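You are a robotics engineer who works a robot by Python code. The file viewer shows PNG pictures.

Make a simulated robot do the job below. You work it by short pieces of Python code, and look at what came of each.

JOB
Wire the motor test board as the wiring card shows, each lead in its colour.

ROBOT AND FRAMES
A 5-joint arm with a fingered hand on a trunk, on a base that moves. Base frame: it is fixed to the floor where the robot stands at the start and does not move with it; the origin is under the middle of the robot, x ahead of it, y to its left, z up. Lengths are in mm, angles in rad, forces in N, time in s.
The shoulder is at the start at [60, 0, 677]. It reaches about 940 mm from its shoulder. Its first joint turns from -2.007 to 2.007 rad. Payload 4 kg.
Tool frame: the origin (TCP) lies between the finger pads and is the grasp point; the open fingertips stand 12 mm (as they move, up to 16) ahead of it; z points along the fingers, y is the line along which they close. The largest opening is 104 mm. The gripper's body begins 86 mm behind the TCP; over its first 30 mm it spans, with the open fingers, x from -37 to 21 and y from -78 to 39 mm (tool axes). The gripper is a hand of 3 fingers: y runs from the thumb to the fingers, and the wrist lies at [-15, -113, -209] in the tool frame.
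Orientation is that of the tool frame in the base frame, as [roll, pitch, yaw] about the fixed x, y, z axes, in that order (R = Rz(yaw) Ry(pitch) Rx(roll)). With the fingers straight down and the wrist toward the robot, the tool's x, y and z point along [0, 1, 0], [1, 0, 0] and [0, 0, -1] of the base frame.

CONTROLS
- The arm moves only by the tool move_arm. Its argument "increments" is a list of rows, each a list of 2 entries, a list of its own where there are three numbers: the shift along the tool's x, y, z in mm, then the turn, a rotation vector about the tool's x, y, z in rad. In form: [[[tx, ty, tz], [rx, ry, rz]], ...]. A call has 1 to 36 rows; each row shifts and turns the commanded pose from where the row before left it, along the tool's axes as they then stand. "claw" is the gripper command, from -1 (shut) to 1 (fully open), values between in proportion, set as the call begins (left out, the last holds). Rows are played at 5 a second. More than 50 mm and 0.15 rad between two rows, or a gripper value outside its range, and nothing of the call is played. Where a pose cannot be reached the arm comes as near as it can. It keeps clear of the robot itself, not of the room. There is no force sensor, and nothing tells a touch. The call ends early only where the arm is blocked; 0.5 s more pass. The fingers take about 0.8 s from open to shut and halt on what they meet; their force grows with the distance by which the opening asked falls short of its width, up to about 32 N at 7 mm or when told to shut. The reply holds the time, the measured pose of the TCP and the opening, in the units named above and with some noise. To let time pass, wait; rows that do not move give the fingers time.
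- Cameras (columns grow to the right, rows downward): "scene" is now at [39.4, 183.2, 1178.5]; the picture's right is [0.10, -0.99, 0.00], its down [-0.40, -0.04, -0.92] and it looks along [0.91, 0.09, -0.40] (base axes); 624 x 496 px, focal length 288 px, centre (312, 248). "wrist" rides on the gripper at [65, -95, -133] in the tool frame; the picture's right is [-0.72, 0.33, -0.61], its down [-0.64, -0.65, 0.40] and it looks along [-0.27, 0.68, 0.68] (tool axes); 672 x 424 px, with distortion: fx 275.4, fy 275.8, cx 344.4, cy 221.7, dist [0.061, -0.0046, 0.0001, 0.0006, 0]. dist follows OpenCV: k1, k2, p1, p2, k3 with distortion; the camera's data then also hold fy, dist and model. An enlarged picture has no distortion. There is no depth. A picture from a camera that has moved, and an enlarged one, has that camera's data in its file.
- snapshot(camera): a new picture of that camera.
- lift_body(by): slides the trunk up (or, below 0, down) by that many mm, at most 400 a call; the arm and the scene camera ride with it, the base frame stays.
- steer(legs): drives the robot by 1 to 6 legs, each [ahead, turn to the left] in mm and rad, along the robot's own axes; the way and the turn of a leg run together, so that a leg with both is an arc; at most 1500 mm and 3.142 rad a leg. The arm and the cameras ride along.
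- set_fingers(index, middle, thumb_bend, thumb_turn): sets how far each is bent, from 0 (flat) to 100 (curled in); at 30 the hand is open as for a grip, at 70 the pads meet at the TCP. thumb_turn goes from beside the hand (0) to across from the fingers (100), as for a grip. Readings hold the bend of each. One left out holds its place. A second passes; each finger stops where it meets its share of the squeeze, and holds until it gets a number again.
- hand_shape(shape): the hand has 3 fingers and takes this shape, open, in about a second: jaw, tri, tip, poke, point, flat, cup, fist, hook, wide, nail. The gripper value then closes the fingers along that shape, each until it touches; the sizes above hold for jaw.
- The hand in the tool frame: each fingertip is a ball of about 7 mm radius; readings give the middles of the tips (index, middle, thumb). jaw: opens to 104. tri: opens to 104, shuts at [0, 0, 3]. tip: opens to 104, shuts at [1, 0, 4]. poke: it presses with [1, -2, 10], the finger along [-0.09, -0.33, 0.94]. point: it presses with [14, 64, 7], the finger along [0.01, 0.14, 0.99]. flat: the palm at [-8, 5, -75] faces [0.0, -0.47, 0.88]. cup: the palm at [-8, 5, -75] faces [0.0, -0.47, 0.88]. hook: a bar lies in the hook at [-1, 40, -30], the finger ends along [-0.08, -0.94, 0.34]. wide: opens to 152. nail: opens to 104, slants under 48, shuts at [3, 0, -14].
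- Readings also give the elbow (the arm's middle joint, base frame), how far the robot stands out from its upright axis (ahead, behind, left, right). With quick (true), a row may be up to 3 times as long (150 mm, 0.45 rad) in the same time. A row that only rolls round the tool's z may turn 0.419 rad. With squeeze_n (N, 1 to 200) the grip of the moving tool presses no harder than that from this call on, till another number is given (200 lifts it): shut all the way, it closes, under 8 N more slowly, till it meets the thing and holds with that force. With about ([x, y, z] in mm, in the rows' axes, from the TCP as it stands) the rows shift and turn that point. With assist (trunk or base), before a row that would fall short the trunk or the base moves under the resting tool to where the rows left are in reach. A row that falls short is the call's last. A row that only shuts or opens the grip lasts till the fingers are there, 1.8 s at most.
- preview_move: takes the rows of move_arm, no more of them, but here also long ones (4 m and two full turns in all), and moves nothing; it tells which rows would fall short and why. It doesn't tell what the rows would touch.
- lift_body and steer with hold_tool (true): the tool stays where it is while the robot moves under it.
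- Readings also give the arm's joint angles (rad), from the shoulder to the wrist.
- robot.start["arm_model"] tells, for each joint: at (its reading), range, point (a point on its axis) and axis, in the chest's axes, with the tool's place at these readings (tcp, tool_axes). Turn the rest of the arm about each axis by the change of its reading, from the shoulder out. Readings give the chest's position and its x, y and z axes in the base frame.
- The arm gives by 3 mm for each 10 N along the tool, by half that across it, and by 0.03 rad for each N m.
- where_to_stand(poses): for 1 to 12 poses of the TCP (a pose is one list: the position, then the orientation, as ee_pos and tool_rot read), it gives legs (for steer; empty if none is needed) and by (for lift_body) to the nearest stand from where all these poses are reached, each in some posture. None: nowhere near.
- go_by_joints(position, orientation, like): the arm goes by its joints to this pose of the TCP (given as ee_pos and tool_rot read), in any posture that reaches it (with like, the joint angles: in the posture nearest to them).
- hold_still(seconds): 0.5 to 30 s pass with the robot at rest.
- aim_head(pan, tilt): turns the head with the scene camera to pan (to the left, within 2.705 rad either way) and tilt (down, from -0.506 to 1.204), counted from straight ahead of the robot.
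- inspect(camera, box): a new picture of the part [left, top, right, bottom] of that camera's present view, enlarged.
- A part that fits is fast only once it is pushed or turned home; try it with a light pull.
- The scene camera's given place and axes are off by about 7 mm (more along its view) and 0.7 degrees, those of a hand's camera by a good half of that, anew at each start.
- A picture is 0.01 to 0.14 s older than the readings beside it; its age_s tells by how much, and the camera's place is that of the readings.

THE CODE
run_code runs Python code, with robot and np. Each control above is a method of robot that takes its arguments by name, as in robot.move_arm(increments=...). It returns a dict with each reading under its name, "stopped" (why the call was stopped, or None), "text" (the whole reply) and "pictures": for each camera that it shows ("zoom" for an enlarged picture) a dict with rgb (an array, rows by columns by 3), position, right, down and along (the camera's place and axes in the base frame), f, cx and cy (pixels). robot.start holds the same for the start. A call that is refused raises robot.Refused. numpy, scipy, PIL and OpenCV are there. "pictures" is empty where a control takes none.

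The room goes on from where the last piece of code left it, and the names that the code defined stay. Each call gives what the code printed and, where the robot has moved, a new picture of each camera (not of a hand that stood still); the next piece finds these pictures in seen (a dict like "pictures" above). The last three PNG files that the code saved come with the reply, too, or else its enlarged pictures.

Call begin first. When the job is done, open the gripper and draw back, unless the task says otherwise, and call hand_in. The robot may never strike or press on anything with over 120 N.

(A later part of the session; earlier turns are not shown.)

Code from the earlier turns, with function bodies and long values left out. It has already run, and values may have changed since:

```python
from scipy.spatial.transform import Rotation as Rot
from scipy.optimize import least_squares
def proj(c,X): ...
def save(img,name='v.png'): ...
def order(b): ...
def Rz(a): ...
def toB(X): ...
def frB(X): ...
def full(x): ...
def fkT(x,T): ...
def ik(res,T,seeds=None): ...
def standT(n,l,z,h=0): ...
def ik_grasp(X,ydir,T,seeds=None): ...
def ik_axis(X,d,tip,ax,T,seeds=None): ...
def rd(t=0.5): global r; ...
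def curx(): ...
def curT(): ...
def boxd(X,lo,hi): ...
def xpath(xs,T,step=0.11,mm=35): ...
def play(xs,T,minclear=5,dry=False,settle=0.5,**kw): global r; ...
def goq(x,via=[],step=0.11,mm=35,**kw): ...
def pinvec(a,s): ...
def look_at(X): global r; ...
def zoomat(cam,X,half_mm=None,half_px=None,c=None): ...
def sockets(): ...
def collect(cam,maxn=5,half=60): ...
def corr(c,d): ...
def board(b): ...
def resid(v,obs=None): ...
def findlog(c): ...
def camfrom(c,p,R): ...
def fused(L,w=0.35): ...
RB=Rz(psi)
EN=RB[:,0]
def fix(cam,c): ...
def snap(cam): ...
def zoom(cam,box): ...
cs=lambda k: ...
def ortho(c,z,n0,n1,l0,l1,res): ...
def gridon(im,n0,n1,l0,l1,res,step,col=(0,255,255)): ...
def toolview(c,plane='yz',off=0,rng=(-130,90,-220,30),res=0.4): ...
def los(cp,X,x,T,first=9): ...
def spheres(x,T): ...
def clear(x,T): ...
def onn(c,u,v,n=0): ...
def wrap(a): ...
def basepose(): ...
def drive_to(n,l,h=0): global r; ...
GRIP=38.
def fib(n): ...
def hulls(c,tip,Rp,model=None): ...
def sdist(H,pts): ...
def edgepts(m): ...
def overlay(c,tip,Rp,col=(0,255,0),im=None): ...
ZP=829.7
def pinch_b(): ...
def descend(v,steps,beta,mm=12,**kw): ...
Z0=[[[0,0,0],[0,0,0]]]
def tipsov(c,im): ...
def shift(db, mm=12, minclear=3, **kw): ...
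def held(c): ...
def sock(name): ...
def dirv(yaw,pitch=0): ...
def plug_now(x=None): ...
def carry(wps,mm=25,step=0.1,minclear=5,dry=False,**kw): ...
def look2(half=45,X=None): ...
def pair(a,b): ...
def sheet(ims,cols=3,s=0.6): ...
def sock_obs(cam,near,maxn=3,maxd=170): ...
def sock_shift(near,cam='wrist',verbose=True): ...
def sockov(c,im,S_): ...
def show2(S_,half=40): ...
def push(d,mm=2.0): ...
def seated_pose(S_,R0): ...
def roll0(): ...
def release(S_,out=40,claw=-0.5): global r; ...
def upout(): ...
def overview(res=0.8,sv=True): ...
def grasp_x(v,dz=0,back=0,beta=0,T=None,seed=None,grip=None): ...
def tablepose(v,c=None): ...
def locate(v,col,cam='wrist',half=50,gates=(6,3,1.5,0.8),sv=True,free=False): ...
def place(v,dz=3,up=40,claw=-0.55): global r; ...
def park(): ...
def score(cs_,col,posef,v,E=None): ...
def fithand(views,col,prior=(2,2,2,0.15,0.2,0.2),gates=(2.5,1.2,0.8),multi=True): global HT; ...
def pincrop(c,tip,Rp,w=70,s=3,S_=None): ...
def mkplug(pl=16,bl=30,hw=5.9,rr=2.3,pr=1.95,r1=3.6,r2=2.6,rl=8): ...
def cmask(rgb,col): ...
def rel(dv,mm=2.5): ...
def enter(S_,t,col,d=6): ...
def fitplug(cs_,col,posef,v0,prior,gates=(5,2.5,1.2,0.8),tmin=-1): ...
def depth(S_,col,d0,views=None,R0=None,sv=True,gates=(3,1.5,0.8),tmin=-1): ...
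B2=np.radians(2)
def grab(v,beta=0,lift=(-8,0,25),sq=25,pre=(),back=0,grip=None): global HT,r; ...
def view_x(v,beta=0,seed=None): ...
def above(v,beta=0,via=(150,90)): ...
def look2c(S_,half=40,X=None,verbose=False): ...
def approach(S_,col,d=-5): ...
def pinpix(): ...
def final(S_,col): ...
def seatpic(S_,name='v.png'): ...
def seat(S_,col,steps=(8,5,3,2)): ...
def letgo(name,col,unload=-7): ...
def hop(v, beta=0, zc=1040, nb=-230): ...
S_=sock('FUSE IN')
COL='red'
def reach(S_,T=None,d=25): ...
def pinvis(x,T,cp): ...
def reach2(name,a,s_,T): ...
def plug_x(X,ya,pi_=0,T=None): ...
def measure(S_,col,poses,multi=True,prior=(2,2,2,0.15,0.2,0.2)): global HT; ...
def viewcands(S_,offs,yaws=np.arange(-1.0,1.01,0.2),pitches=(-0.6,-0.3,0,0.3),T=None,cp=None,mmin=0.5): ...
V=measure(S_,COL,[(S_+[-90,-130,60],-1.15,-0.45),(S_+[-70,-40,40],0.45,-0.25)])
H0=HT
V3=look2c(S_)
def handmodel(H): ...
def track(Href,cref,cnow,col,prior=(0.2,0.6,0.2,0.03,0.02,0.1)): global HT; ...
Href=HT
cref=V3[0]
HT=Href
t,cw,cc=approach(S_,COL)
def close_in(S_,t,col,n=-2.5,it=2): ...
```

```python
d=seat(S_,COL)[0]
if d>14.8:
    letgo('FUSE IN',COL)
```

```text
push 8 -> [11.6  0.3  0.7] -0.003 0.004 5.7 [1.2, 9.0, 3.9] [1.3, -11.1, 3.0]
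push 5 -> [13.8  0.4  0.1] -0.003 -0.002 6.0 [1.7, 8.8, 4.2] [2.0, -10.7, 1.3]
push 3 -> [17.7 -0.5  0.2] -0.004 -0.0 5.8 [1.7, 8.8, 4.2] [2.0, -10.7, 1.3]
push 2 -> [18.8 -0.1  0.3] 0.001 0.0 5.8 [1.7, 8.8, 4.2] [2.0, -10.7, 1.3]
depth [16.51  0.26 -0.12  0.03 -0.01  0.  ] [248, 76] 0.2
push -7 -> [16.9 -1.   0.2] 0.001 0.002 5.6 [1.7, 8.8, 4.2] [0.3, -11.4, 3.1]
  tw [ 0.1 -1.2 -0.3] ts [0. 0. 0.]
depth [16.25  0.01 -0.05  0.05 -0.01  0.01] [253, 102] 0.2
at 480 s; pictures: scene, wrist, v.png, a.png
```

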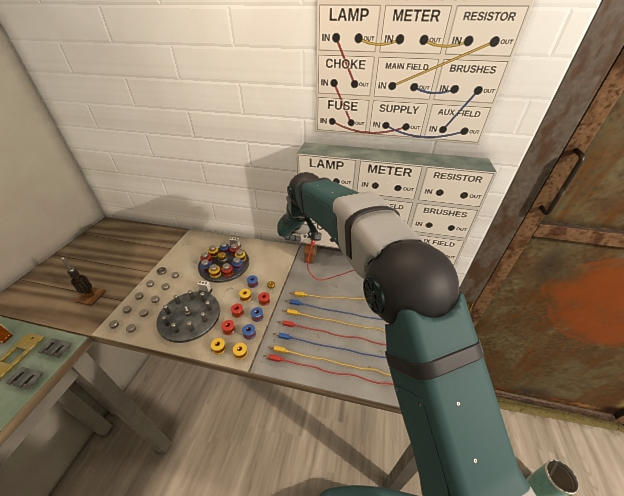

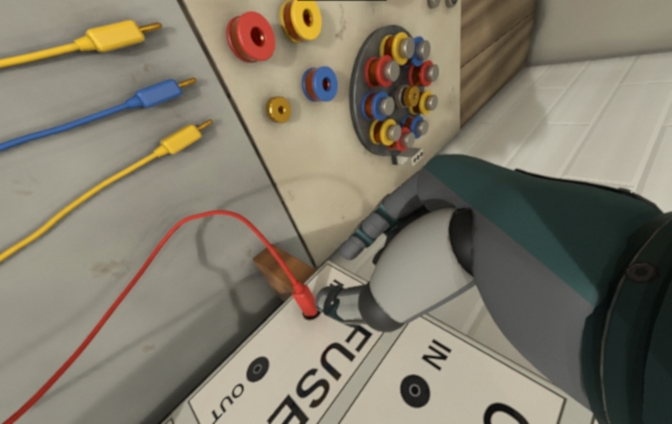

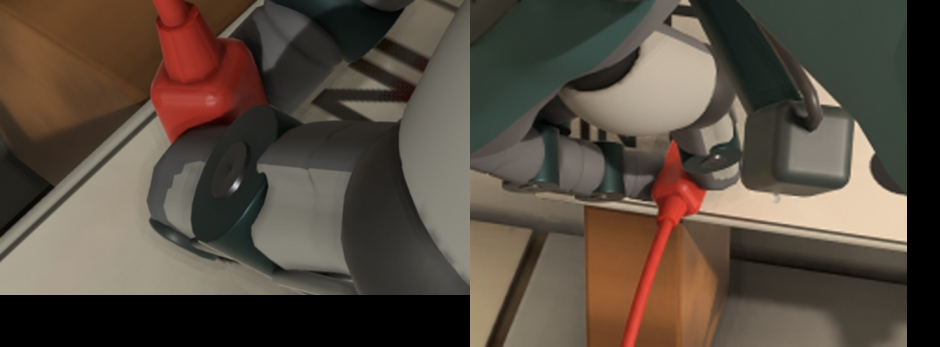

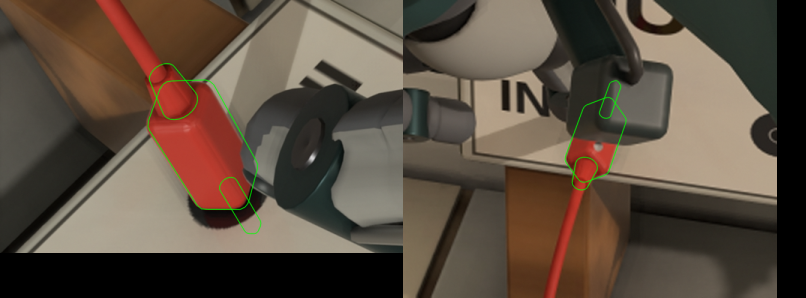

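```python
PARK=np.array([0,0.0,1.6,0.95,0.]);VIEW=np.array([0.7,0.0,1.6,0.95,0.])
print(toB(fkT(PARK,curT())[0]))
upout();goq(VIEW,minclear=30);ov=overview()
```

```text
[-168.491 -134.258 1177.343]
at 488 s; pictures: scene, wrist, v.png
```

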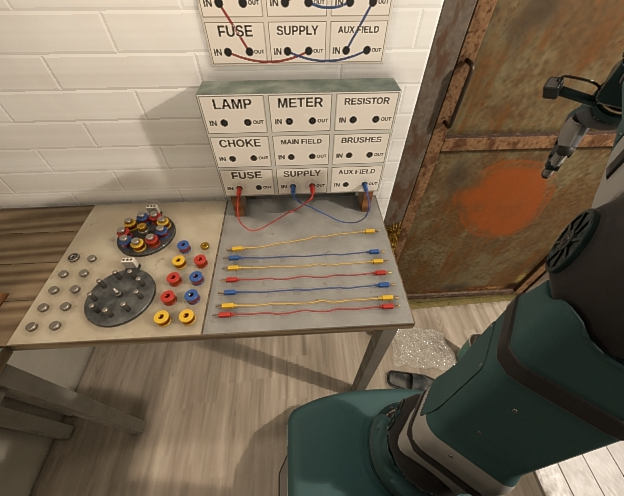

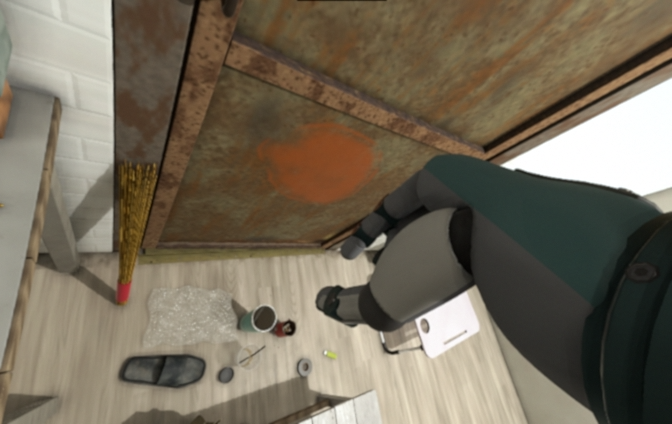

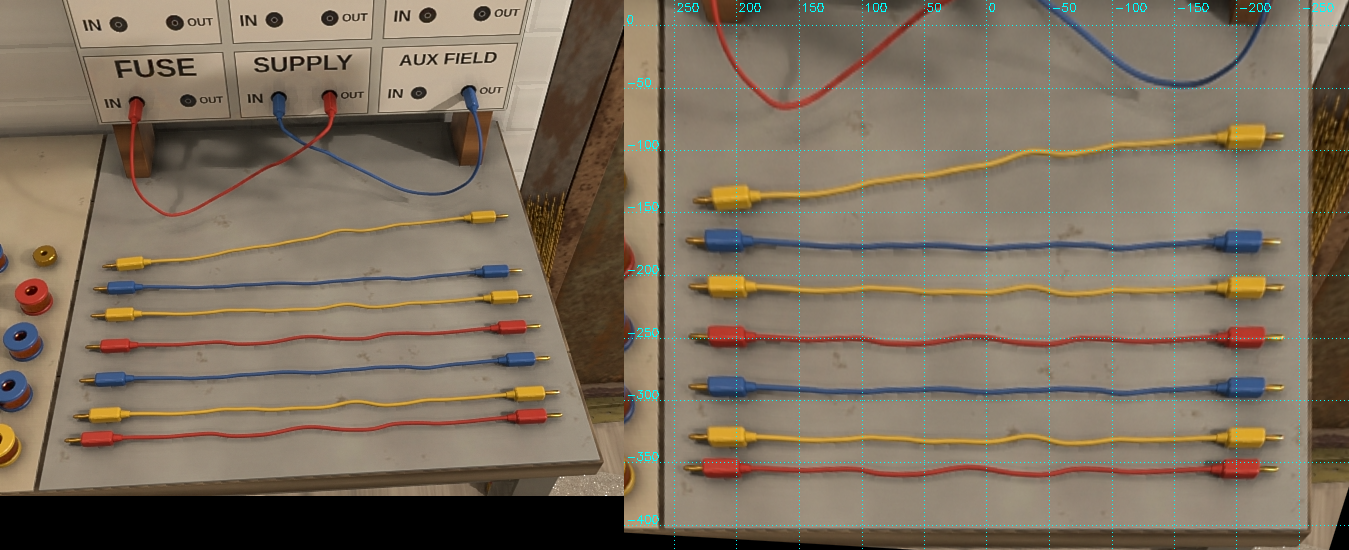

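```python
PARK=np.array([0,-0.1,1.7,1.05,0.]);print(toB(fkT(PARK,curT())[0]))
vB2R,c=locate(np.array([-173,-207,-np.pi/2,ZP]),'blue','scene',sv=False)
goq(PARK,minclear=30);drive_to(-725,140,0);look_at(frB([-120,-100,900]))
r=robot.move_arm(increments=Z0,claw=-0.55)
v=vB2R;hop(v);v,c=locate(v,'blue',free=True)
```

```text
[-224.592 -134.722 1170.332]
plug scene [-173.057 -204.078   -1.577  829.7  ] [343] 0.22
base [-723.739  141.307    0.005] z 1027.6
grasp [ 0.59  0.57  1.95 -0.18 -0.75] e 0.0 tilt 29.1 side -1 (14.7, 'table', 1)
plug wrist [-173.161 -206.734   -1.567  829.682    0.053   -0.007] [426] 0.17
at 509 s; pictures: scene, wrist, v.png
```

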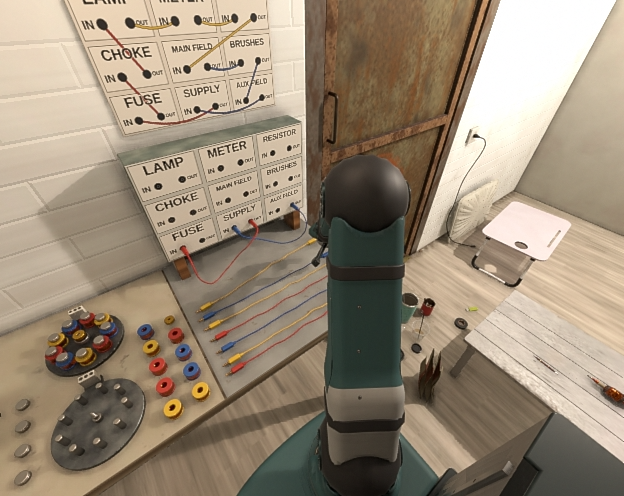

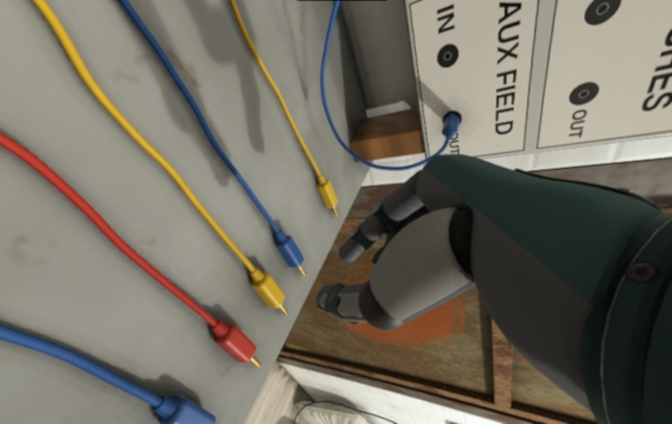

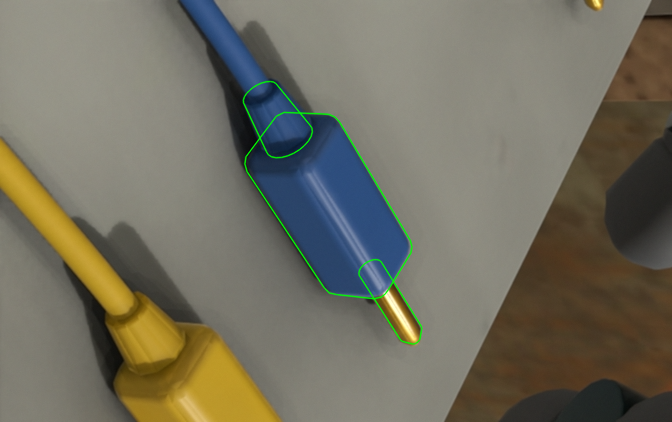

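```python
r=robot.move_arm(increments=Z0,claw=-0.6);rd()
v=v[:4];grab(v,B2,lift=(-10,3,40),grip=39.5)
S_=sock('AUX IN');COL='blue'
carry([([-185,-200,950],-1.2),([-140,-140,1000],-0.5),(S_+[-60,0,40],-0.2)]);look_at(frB(S_));rd()
def finalvis(S_,dzs=(-150,-100,-50,0,50)):
    c_,Rc=curT();cp=snap('scene')['position']
    for dz in dzs:
        T=(c_+[0,0,dz],Rc);x,e=ik_axis(frB(S_+[-4,0,0]),EN,HT[0],HT[1][:,0],T,[curx()]);m,dv,ang=pinvis(x,T,cp+[0,0,dz]);print(' dz',dz,round(m,1),dv.round(2),reach(S_,T))
finalvis(S_)
cd=viewcands(S_,[(-60,0,40)],yaws=np.arange(-1.2,0.9,0.2),pitches=(-0.3,0,0.3))
for c in cd: print(*c)
```

```text
pinch [-172.2 -197.5  835.4] err [ 1.   0.7 -1.7] ee err [ 1.3  1.  -3.1]
pinch [-173.4 -197.9  834.2] err [-0.2  0.4  1.1] ee err [-0.5  0.1  1.2]
shut 6.7 [1.5, 8.6, 3.6] [-0.9, -13.1, 2.6] [-173.5 -197.6  833.5]
lifted 8.6 axis [-0.856 -0.     0.516]
 dz -150 -22.7 [-0.33  0.08  0.94] (array([ 0.34,  0.63,  0.97,  1.09, -2.29]), np.float64(0.01), (14.6, 'board', 0))
 dz -100 -23.0 [-0.31  0.12  0.94] (array([ 0.34,  0.63,  1.12,  0.95, -2.29]), np.float64(0.01), (14.6, 'board', 0))
 dz -50 -21.6 [-0.28  0.16  0.95] (array([ 0.34,  0.65,  1.22,  0.82, -2.29]), np.float64(0.01), (14.6, 'board', 0))
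 dz 0 -18.8 [-0.26  0.19  0.95] (array([ 0.34,  0.69,  1.29,  0.7 , -2.29]), np.float64(0.01), (14.6, 'board', 0))
 dz 50 -19.7 [-0.23  0.23  0.95] (array([ 0.34,  0.75,  1.34,  0.6 , -2.29]), np.float64(0.01), (14.6, 'board', 0))
at 523 s; pictures: scene, wrist
```

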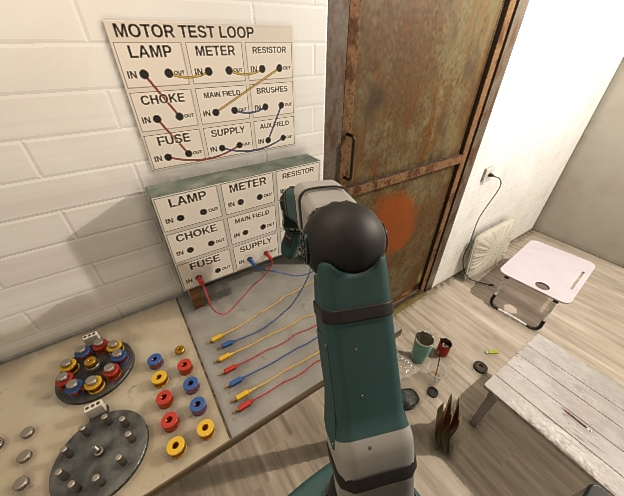

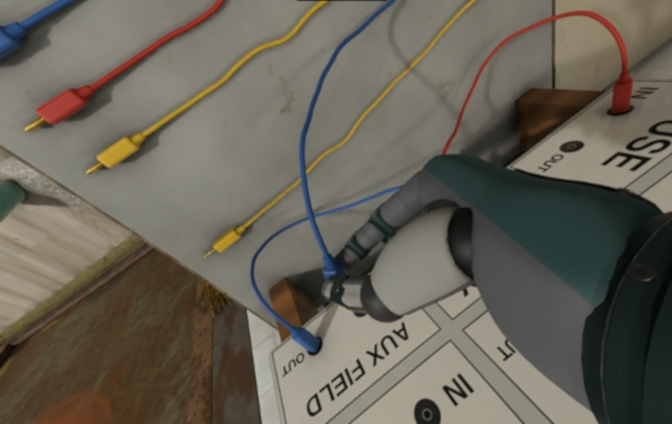

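```python
c_,Rc=curT();cp=snap('scene')['position']
for dz in (0,-150):
    cd=viewcands(S_,[(-60,0,40),(-70,120,60),(-130,150,90)],yaws=np.arange(-1.3,0.6,0.2),pitches=(-0.3,0),T=(c_+[0,0,dz],Rc),cp=cp+[0,0,dz])
    print(dz)
    for c in cd: print(*c)
```

```text
0
-150
at 523 s; pictures: none, as the robot has not moved
```

```python
for dz in (0,-150):
    cd=viewcands(S_,[(-60,0,40),(-70,120,60),(-130,150,90)],yaws=np.arange(-1.7,1.1,0.2),pitches=(-0.6,-0.3,0,0.3),T=(c_+[0,0,dz],Rc),cp=cp+[0,0,dz],mmin=-8)
    cd.sort(key=lambda c:-c[3]);print(dz,len(cd))
    for c in cd[:9]: print(*c)
```

```text
0 9
[-130, 150, 90] 0.5 0.3 8.0 [0.16 0.56 0.81] 74 [ 0.22 -0.02  2.38 -0.16 -2.67]
[-70, 120, 60] 0.5 0.3 3.0 [0.15 0.57 0.8 ] 73 [ 0.25  0.22  2.21 -0.25 -2.71]
[-130, 150, 90] 0.1 -0.3 -3.0 [-0.44 -0.03  0.9 ] 33 [ 0.17  0.24  1.61  1.16 -2.2 ]
[-130, 150, 90] -0.1 -0.3 -4.4 [-0.55  0.06  0.83] 25 [ 0.16  0.27  1.57  1.18 -1.97]
[-130, 150, 90] -1.3 -0.3 -4.9 [-0.46  0.74  0.49] 50 [ 0.15  0.29  1.54  0.95 -0.63]
[-70, 120, 60] 0.1 -0.3 -7.0 [-0.45 -0.04  0.89] 32 [ 0.21  0.45  1.4   1.16 -2.24]
[-130, 150, 90] -1.1 -0.3 -7.1 [-0.6   0.65  0.47] 41 [ 0.14  0.35  1.44  1.11 -0.88]
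[-70, 120, 60] 0.3 -0.3 -7.3 [-0.31 -0.1   0.95] 41 [ 0.23  0.43  1.44  1.13 -2.47]
[-130, 150, 90] -0.7 -0.3 -7.5 [-0.7   0.4   0.59] 25 [ 0.13  0.34  1.46  1.19 -1.31]
-150 8
[-130, 150, 90] -1.7 -0.6 1.8 [-0.14  0.77  0.63] 64 [ 0.21 -0.02  1.62  0.67  0.09]
[-70, 120, 60] -1.7 -0.6 -2.3 [-0.12  0.74  0.66] 64 [0.24 0.15 1.54 0.54 0.1 ]
[-130, 150, 90] 0.1 0 -6.1 [-0.33  0.06  0.94] 39 [ 0.17  0.01  1.57  1.12 -2.21]
[-130, 150, 90] -0.1 0 -6.5 [-0.45  0.12  0.88] 33 [ 0.16  0.05  1.52  1.15 -1.97]
[-70, 120, 60] 0.1 0 -7.1 [-0.33  0.06  0.94] 39 [ 0.21  0.2   1.44  1.06 -2.25]
[-130, 150, 90] -0.3 0 -7.3 [-0.53  0.21  0.82] 28 [ 0.14  0.07  1.48  1.16 -1.74]
[-70, 120, 60] 0.3 0 -7.4 [-0.19  0.06  0.98] 48 [ 0.23  0.15  1.53  0.97 -2.5 ]
[-130, 150, 90] 0.3 0 -7.7 [-0.19  0.05  0.98] 48 [ 0.2  -0.03  1.65  1.04 -2.46]
at 523 s; pictures: none, as the robot has not moved
```

```python
V=measure(S_,COL,[(S_+[-100,120,80],-0.6,-0.3),(S_+[-80,110,70],-0.1,-0.3)])
```

```text
tw [0.1 0.3 0.4] ts [-0.1 -0.3 -0. ]
  tw [-0.4 -0.6 -0.1] ts [0. 0. 0.]
fit [-2.074 -0.586  1.443 -0.16  -0.078 -0.102] [260, 64, 245, 63] 0.23 tip [-32.5  -5.   22.1] axis [-0.895 -0.092  0.436] tilt 25.9 cam front -139.2
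at 527 s; pictures: scene, wrist, b.png
```

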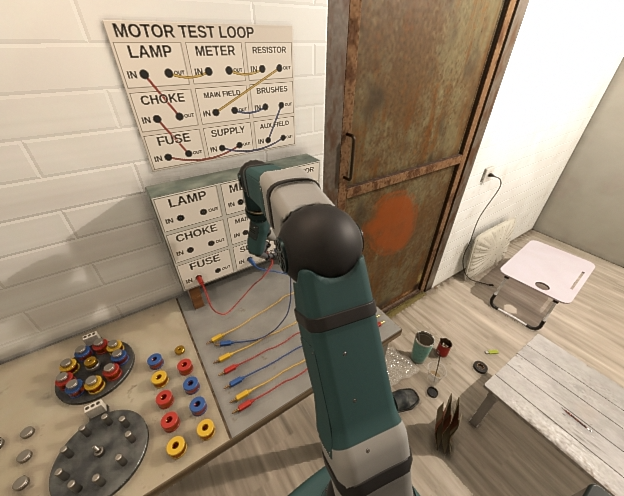

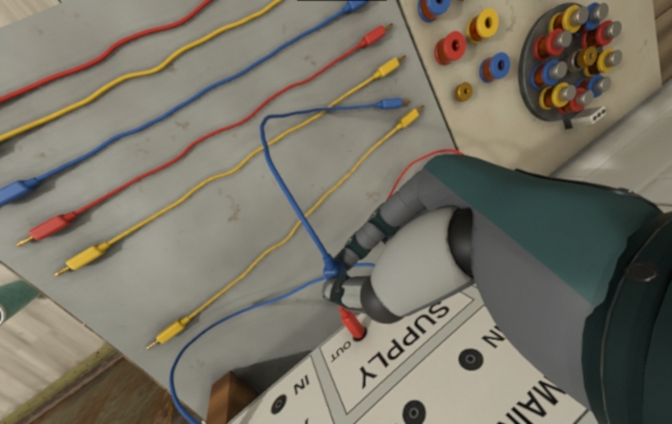

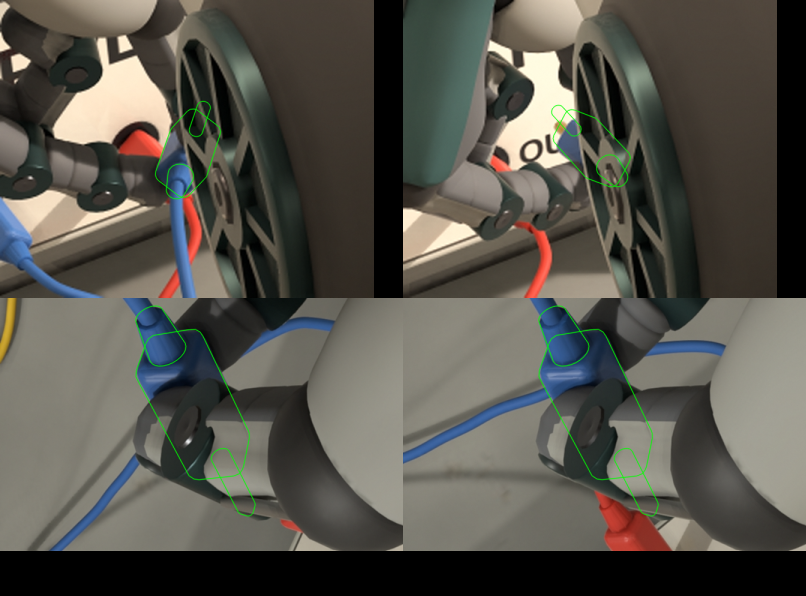

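```python
def look_side(X,bias=0.62):
    global r
    c,Rc=curT();d=Rc.T@(np.asarray(X)-(c+Rc@np.array([35,185,500.])))
    az=np.arctan2(d[1],d[0]);el=np.arctan2(-d[2],np.hypot(d[0],d[1]))
    r=robot.aim_head(pan=float(az+bias),tilt=float(np.clip(np.arctan(np.tan(el)/np.cos(bias))-0.05,-0.5,1.2)));rd()
look_side(frB(S_+[-40,50,30]),0.8)
cp=snap('scene')['position'];print(toB(cp))
Vv=look2c(S_);HT0=HT
fithand(Vv,COL)
finalvis(S_,(-150,0))
save(pair(*[overlay(c,*held(c)) for c in Vv]))
```

```text
[-701.815  334.296 1498.486]
  tw [-0.4 -0.6 -0.1] ts [ 0.2  0.7 -0.5]
fit [-0.779 -0.177  0.142  0.096  0.095  0.095] [209, 230] 0.23 tip [-30.   -2.1  25.2] axis [-0.847 -0.012  0.532] tilt 32.2 cam front -155.4
 dz -150 -7.6 [-0.27  0.02  0.96] (array([ 0.34,  0.63,  0.98,  1.07, -2.32]), np.float64(0.01), (12.0, 'board', 0))
 dz 0 -16.1 [-0.2   0.14  0.97] (array([ 0.34,  0.7 ,  1.29,  0.69, -2.32]), np.float64(0.01), (12.0, 'board', 0))
at 530 s; pictures: scene, wrist, v.png
```

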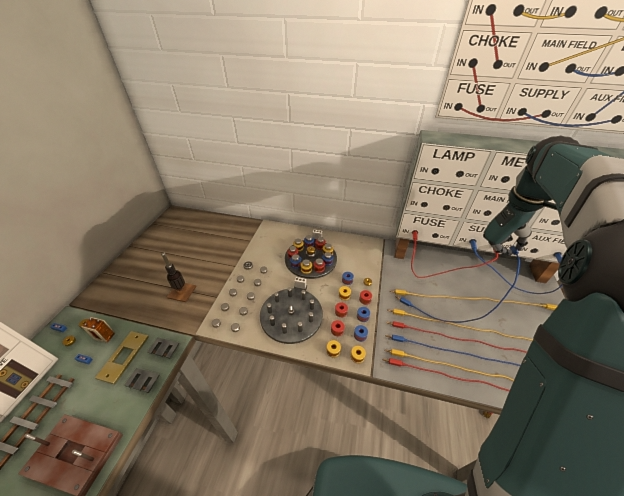

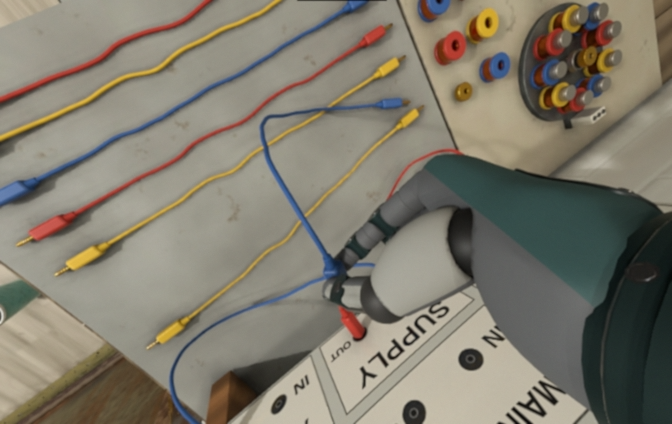

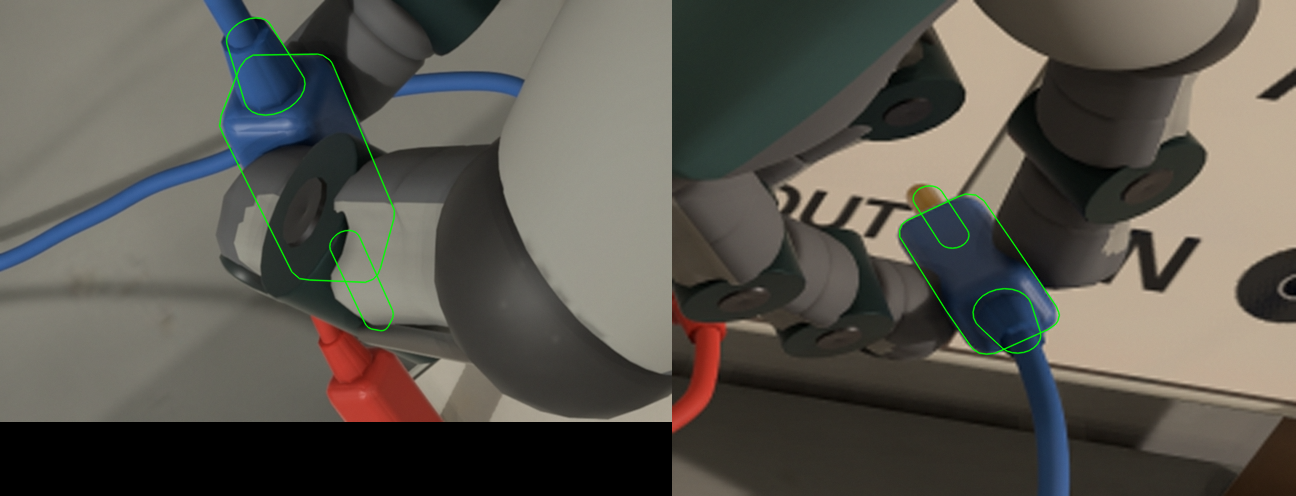

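```python
def fitplug(cs_,col,posef,v0,prior,gates=(5,2.5,1.2,0.8),tmin=-1,pinw=2.0):
    v=np.array(v0,float);v0=v.copy();prior=np.array(prior,float)
    E=[edgepts(cmask(c['rgb'],col))[::2] for c in cs_]
    for g in gates:
        sel=[];sc=[];W=[]
        for c,e_ in zip(cs_,E):
            tip,Rp=posef(v,c);k=((tip-30*Rp[:,0]-c['position'])@c['along'])/c['f'];sc.append(k)
            H=hulls(c,tip,Rp);d=sdist(H,e_)*k
            a,b=proj(c,np.array([tip,tip-54*Rp[:,0]]));t=(e_-a)@(b-a)/((b-a)@(b-a))
            ispin=(sdist(H[1:],e_)*k>1.2)&(t<0.3)
            m=(np.abs(d)<np.where(ispin,max(g,1.2),g))&(t<0.99)&(t>tmin);sel.append(e_[m]);W.append(np.where(ispin[m],pinw,1.))
        Wc=np.concatenate(W);sg=np.where(Wc>1,max(g,1.2),g)*0.35
        def res(w):
            out=[sdist(hulls(c,*posef(w,c)),e_)*k*1.0 for c,e_,k in zip(cs_,sel,sc) if len(e_)]
            d=np.concatenate(out) if out else np.zeros(0)
            return np.r_[Wc*np.sign(d)*sg*np.sqrt(np.log1p((d/sg)**2)),(w-v0)/prior]
        v=least_squares(res,v,x_scale=prior,max_nfev=25).x
    rs=res(v)[:-len(v)]/Wc
    return v,[len(s) for s in sel],float(np.sqrt((rs**2).mean())) if len(rs) else 9
fithand(Vv,COL,multi=False);Href=HT;cref=Vv[0]
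r=robot.lift_body(by=-150,hold_tool=True);print(r['stopped']);rd()
look_side(frB(S_+[-20,0,0]),0.7)
carry([(S_+[-60,0,30],-0.1,-0.1),(S_+[-35,0,3],0,0)],settle=0)
t,cw,cc=approach(S_,COL)
track(Href,cref,cw,COL)
save(pair(*[sockov(c,overlay(c,*held(c)),S_) for c in (cw,cc)]))
```

```text
fit [ 1.499 -0.01  -0.731  0.032 -0.016  0.003] [167, 232] 0.24 tip [-31.2  -2.   26.1] axis [-0.855 -0.008  0.518] tilt 31.2 cam front -156.1
None
  tw [-0.8 -0.2 -1. ] ts [-0.   0.2 -0.3]
tip-sock [-4.9  0.1 -0.4] [-0.003 -0.   ] width 8.2
track [-0.037 -0.338 -0.133  0.008  0.013  0.062] [191] [208] 0.21 0.24 tip [-30.8  -0.   26.7]
at 538 s; pictures: scene, wrist, v.png
```

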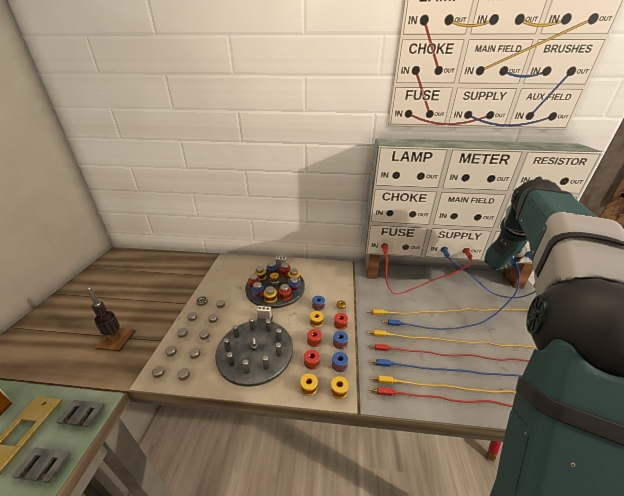

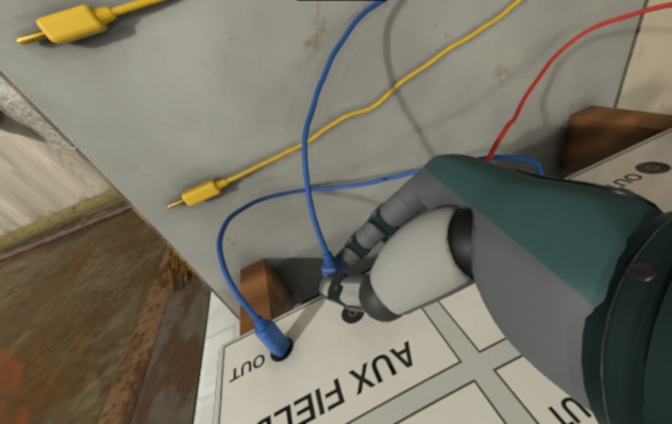

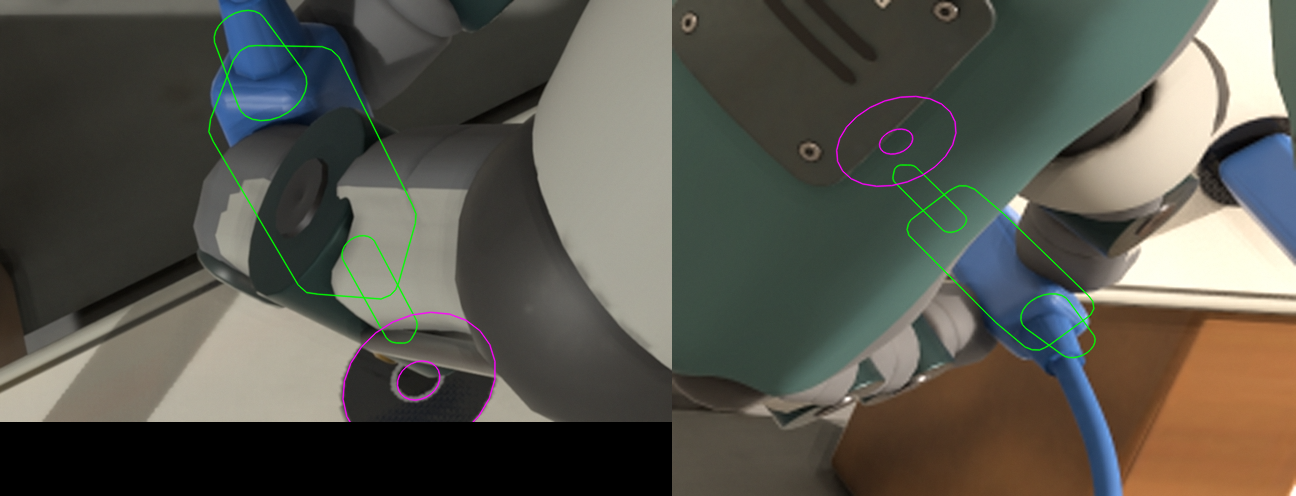

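```python
HT=Href;fithand([cw,cc],COL,prior=(1.5,1.2,1.2,0.15,0.2,0.2));print('tip-sock',(plug_now()[0]-S_-t).round(1),np.round(plug_now()[1:],3),r['fingertips'])
save(pair(*[sockov(c,overlay(c,*held(c)),S_) for c in (cw,cc)]))
```

```text
fit [-2.343  0.366  0.435  0.051 -0.028 -0.087] [302, 177] 0.22 tip [-29.9  -4.9  23.4] axis [-0.867 -0.094  0.489] tilt 29.3 cam front -142.5
tip-sock [-7.4 -0.5  2.9] [-0.033  0.087] [[0.3, 8.5, 3.8], [-9.7, -1.7, -59.1], [1.5, -11.5, 1.4]]
at 538 s; pictures: v.png
```

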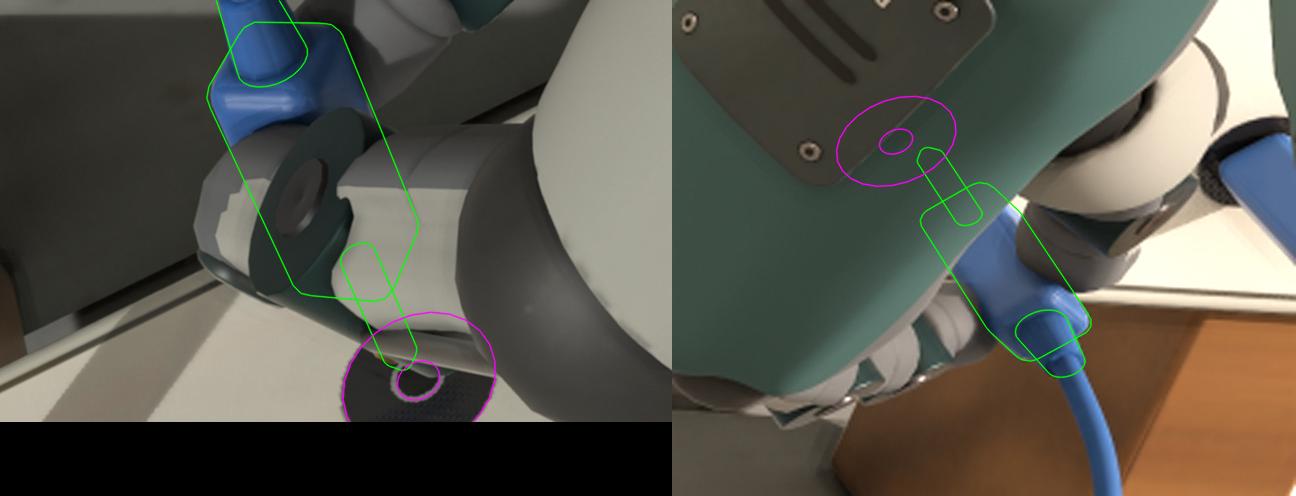

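```python
carry([(S_+[-18,0,5],-0.35,-0.1)],mm=8)
Vv=look2c(S_,45);fithand(Vv,COL,prior=(1.5,1.2,1.2,0.15,0.1,0.1))
save(pair(*[sockov(c,overlay(c,*held(c)),S_) for c in Vv]))
```

```text
tw [-0.8  0.2 -0.8] ts [ 0.1  0.2 -0.3]
fit [ 0.586 -0.652  0.689 -0.122  0.032  0.103] [195, 199] 0.23 tip [-30.1  -1.8  24.4] axis [-0.851  0.006  0.525] tilt 31.7 cam front -156.1
at 540 s; pictures: scene, wrist, v.png
```

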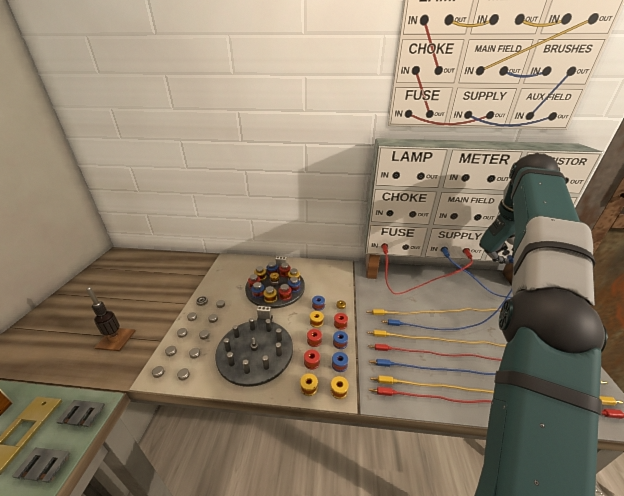

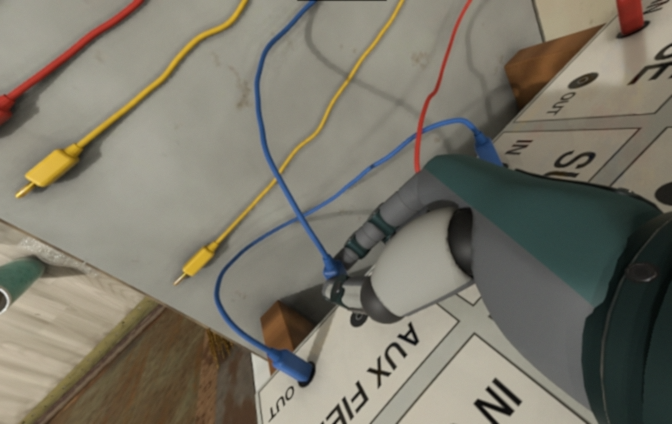

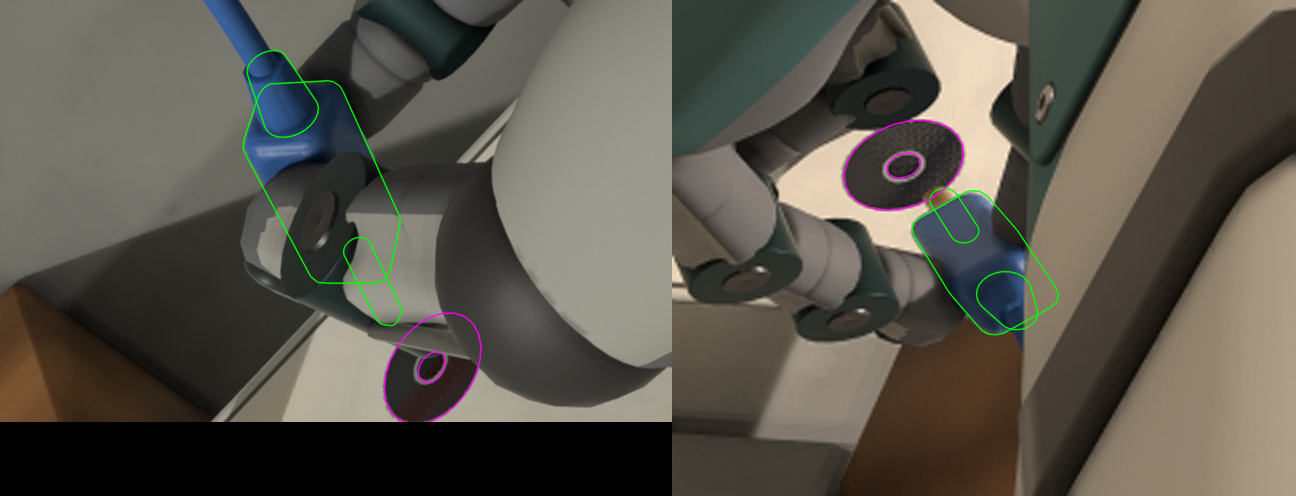

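```python
t=Vv[0]['tw']
carry([(S_+t+[-3.5,0,0],-0.25,-0.08)],mm=5,minclear=0)
def recheck(S_,col,multi=True,half=40):
    Vv=look2c(S_,half);fithand(Vv,col,prior=(1,0.8,0.8,0.1,0.05,0.1),multi=multi);t=Vv[0]['tw']
    print('tip-sock',(plug_now()[0]-S_-t).round(1),np.round(plug_now()[1:],3))
    save(np.hstack([pincrop(c,*held(c),w=190,s=1,S_=S_) for c in Vv]));return t,Vv
t,Vv=recheck(S_,COL)
```

```text
tw [0. 0. 0.] ts [ 0.1  0.3 -0.3]
fit [-0.533 -0.412  0.048  0.012 -0.042 -0.018] [212, 254] 0.22 tip [-30.5  -2.6  22.6] axis [-0.873 -0.007  0.487] tilt 29.2 cam front -150.9
tip-sock [-4.7  0.5  2.4] [-0.232 -0.038]
at 541 s; pictures: scene, wrist, v.png
```

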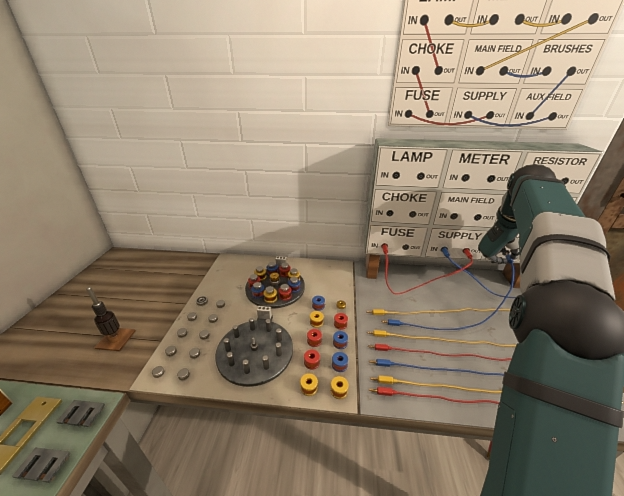

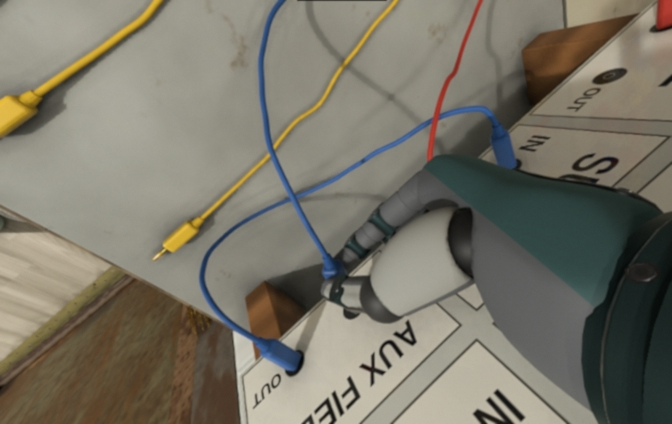

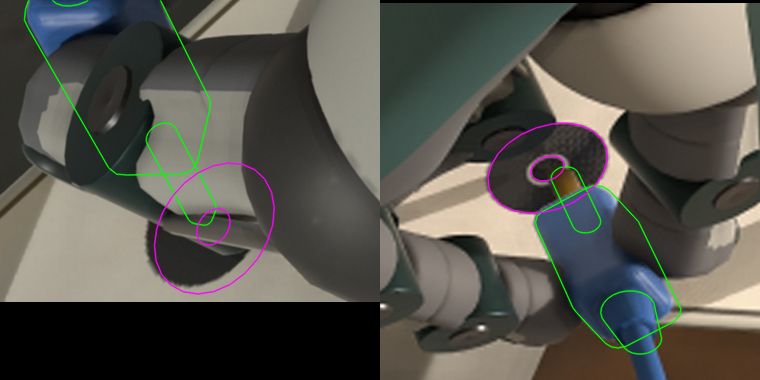

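```python
LASTT={'wrist':np.zeros(3),'scene':np.zeros(3)}
def sock_shift(near,cam='wrist',verbose=True):
    ob=sock_obs(cam,near);S=sockets().reshape(-1,3);A=[np.eye(3)/0.7];b=[LASTT[cam]*(0.7 if len(ob) else 1)/0.7]
    for k,cc,rad,cov,cp in ob:
        d=(S[k]-cp)@RB;A.append(np.array([[-d[1]/d[0],1,0],[-d[2]/d[0],0,1]])/0.3);b.append(cc/0.3)
    t=np.linalg.lstsq(np.vstack(A),np.concatenate(b),rcond=None)[0]
    if verbose or not len(ob): print(cam,[(int(k),cc.round(1).tolist(),round(rad,2)) for k,cc,rad,cov,cp in ob],'shift',t.round(2))
    LASTT[cam]=t;return t
LASTT['wrist']=np.array([-0.8,0.2,-0.8])
rel(np.array([2.5,0.1,-1.8]),mm=1.5)
t,Vv=recheck(S_,COL,multi=False)
```

```text
wrist [] shift [-0.8  0.2 -0.8]
  tw [-0.8  0.2 -0.8] ts [-0.   0.2 -0.3]
fit [ 0.374  0.616 -0.471  0.015  0.028  0.003] [217, 266] 0.21 tip [-30.1  -2.1  24.2] axis [-0.859 -0.007  0.511] tilt 30.8 cam front -153.6
tip-sock [-0.5 -0.   0.5] [-0.25  -0.059]
at 543 s; pictures: scene, wrist, v.png
```

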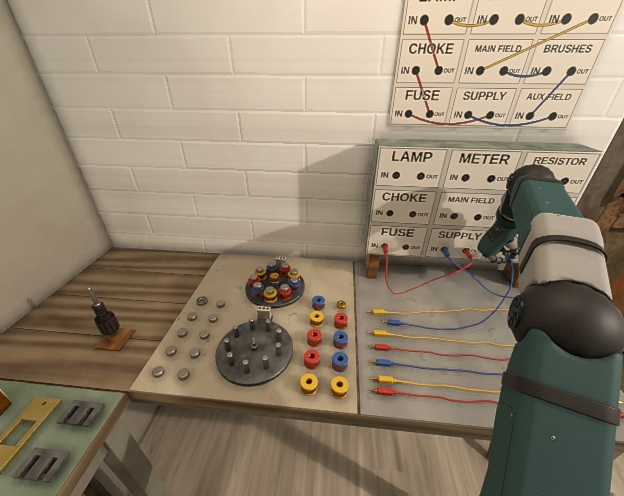

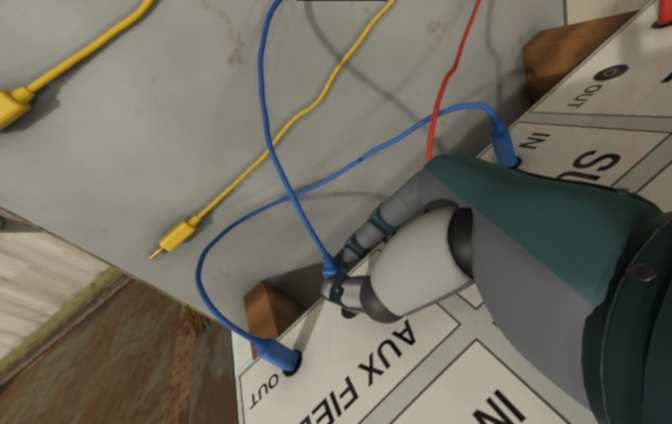

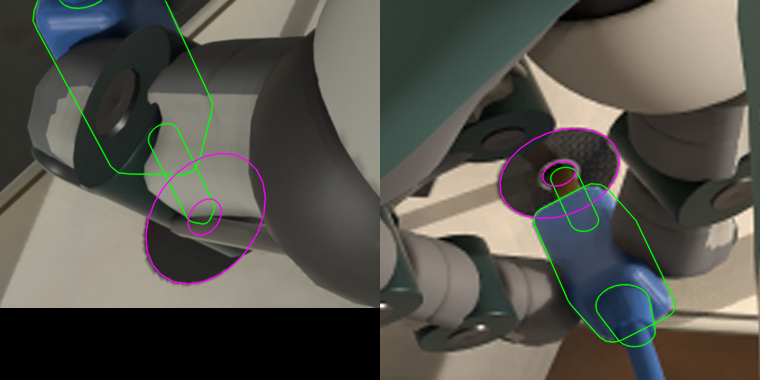

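```python
def straighten(S_,t,col):
    off=plug_now()[0]-(S_+t);p0,ya,pi_=plug_now(curx());_,yb,pb=plug_now();base=p0-off
    carry([(base+[2.5,0,0],ya,pi_),(base+[3.5,0,0],ya-yb*0.5,pi_-pb*0.5),(base+[5,0,0],ya-yb,pi_-pb),(base+[6.5,0,0],ya-yb,pi_-pb)],mm=1.5,step=0.03,minclear=0)
    print('entered',(plug_now()[0]-S_-t).round(1),np.round(plug_now()[1:],3),r['width'])
    return depth(S_,col,6)
straighten(S_,t,COL)
```

```text
entered [ 6.  -0.   0.6] [-0.002 -0.001] 7.1
depth [ 4.29  0.05 -0.07 -0.04 -0.02 -0.  ] [252, 175] 0.21
at 547 s; pictures: scene, wrist, v.png
```

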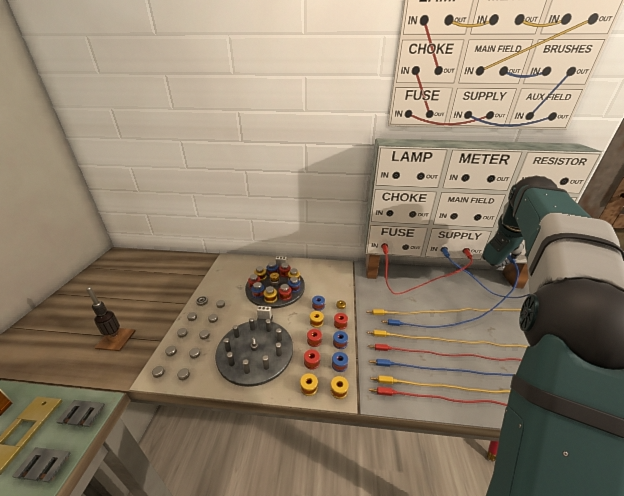

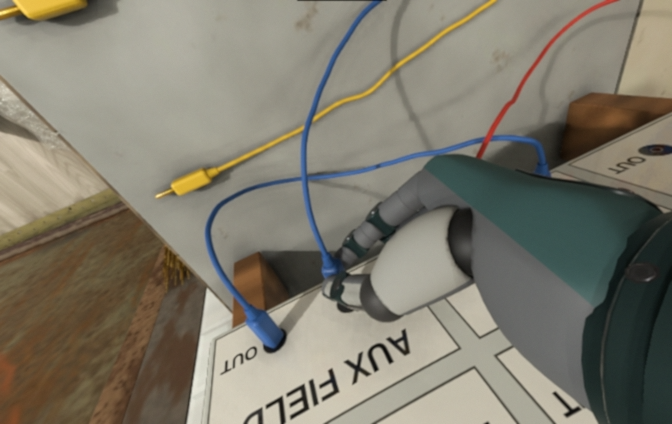

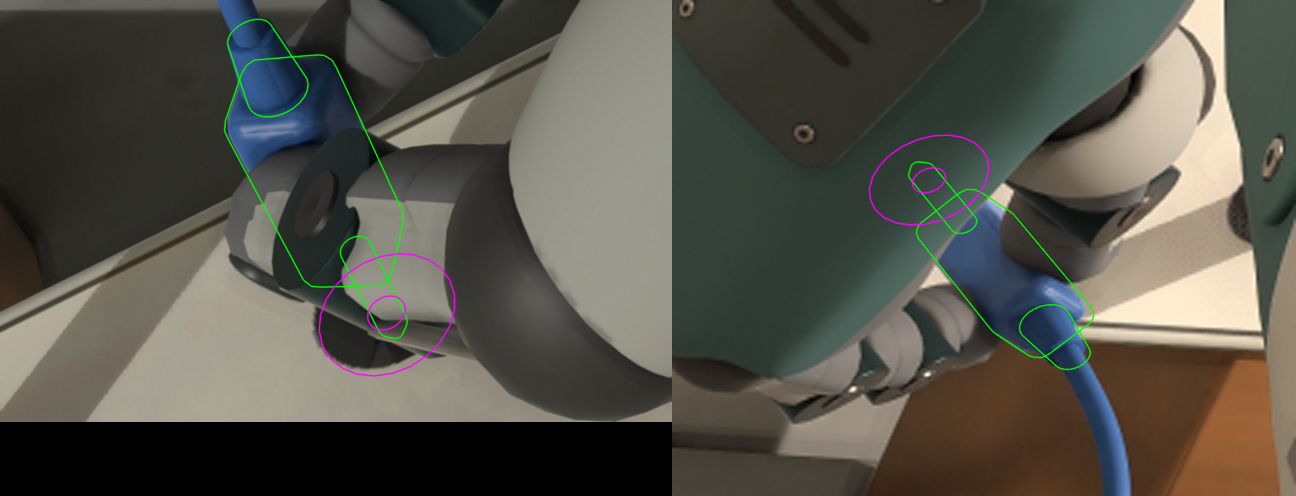

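```python
d=seat(S_,COL,(8,5,3,2.5))[0]
if d>14.5:
    letgo('AUX IN',COL)
```

```text
push 8 -> [12.   0.7 -0.8] -0.002 -0.003 7.1 [1.7, 8.1, 3.9] [-0.7, -12.3, 2.1]
push 5 -> [16.1  1.1  0.3] -0.002 -0.002 7.2 [1.7, 8.1, 3.9] [0.8, -11.3, 1.3]
push 3 -> [18.   0.4 -0.1] -0.002 -0.004 7.2 [1.7, 8.1, 3.9] [0.8, -11.3, 1.3]
push 2.5 -> [18.1  0.5  0.2] -0.004 -0.006 7.7 [1.7, 8.1, 3.9] [0.8, -11.3, 1.3]
depth [16.11  0.39  0.01 -0.01 -0.   -0.01] [260, 124] 0.2
push -7 -> [16.5 -0.8  0.2] -0.002 -0.001 7.3 [1.7, 8.1, 3.9] [0.3, -11.9, 2.2]
wrist [] shift [-0.8  0.2 -0.8]
  tw [-0.8  0.2 -0.8] ts [-0.   0.2 -0.3]
depth [19.28 -0.33 -0.29  0.09 -0.02  0.01] [244, 210] 0.15
at 558 s; pictures: scene, wrist, v.png, a.png
```

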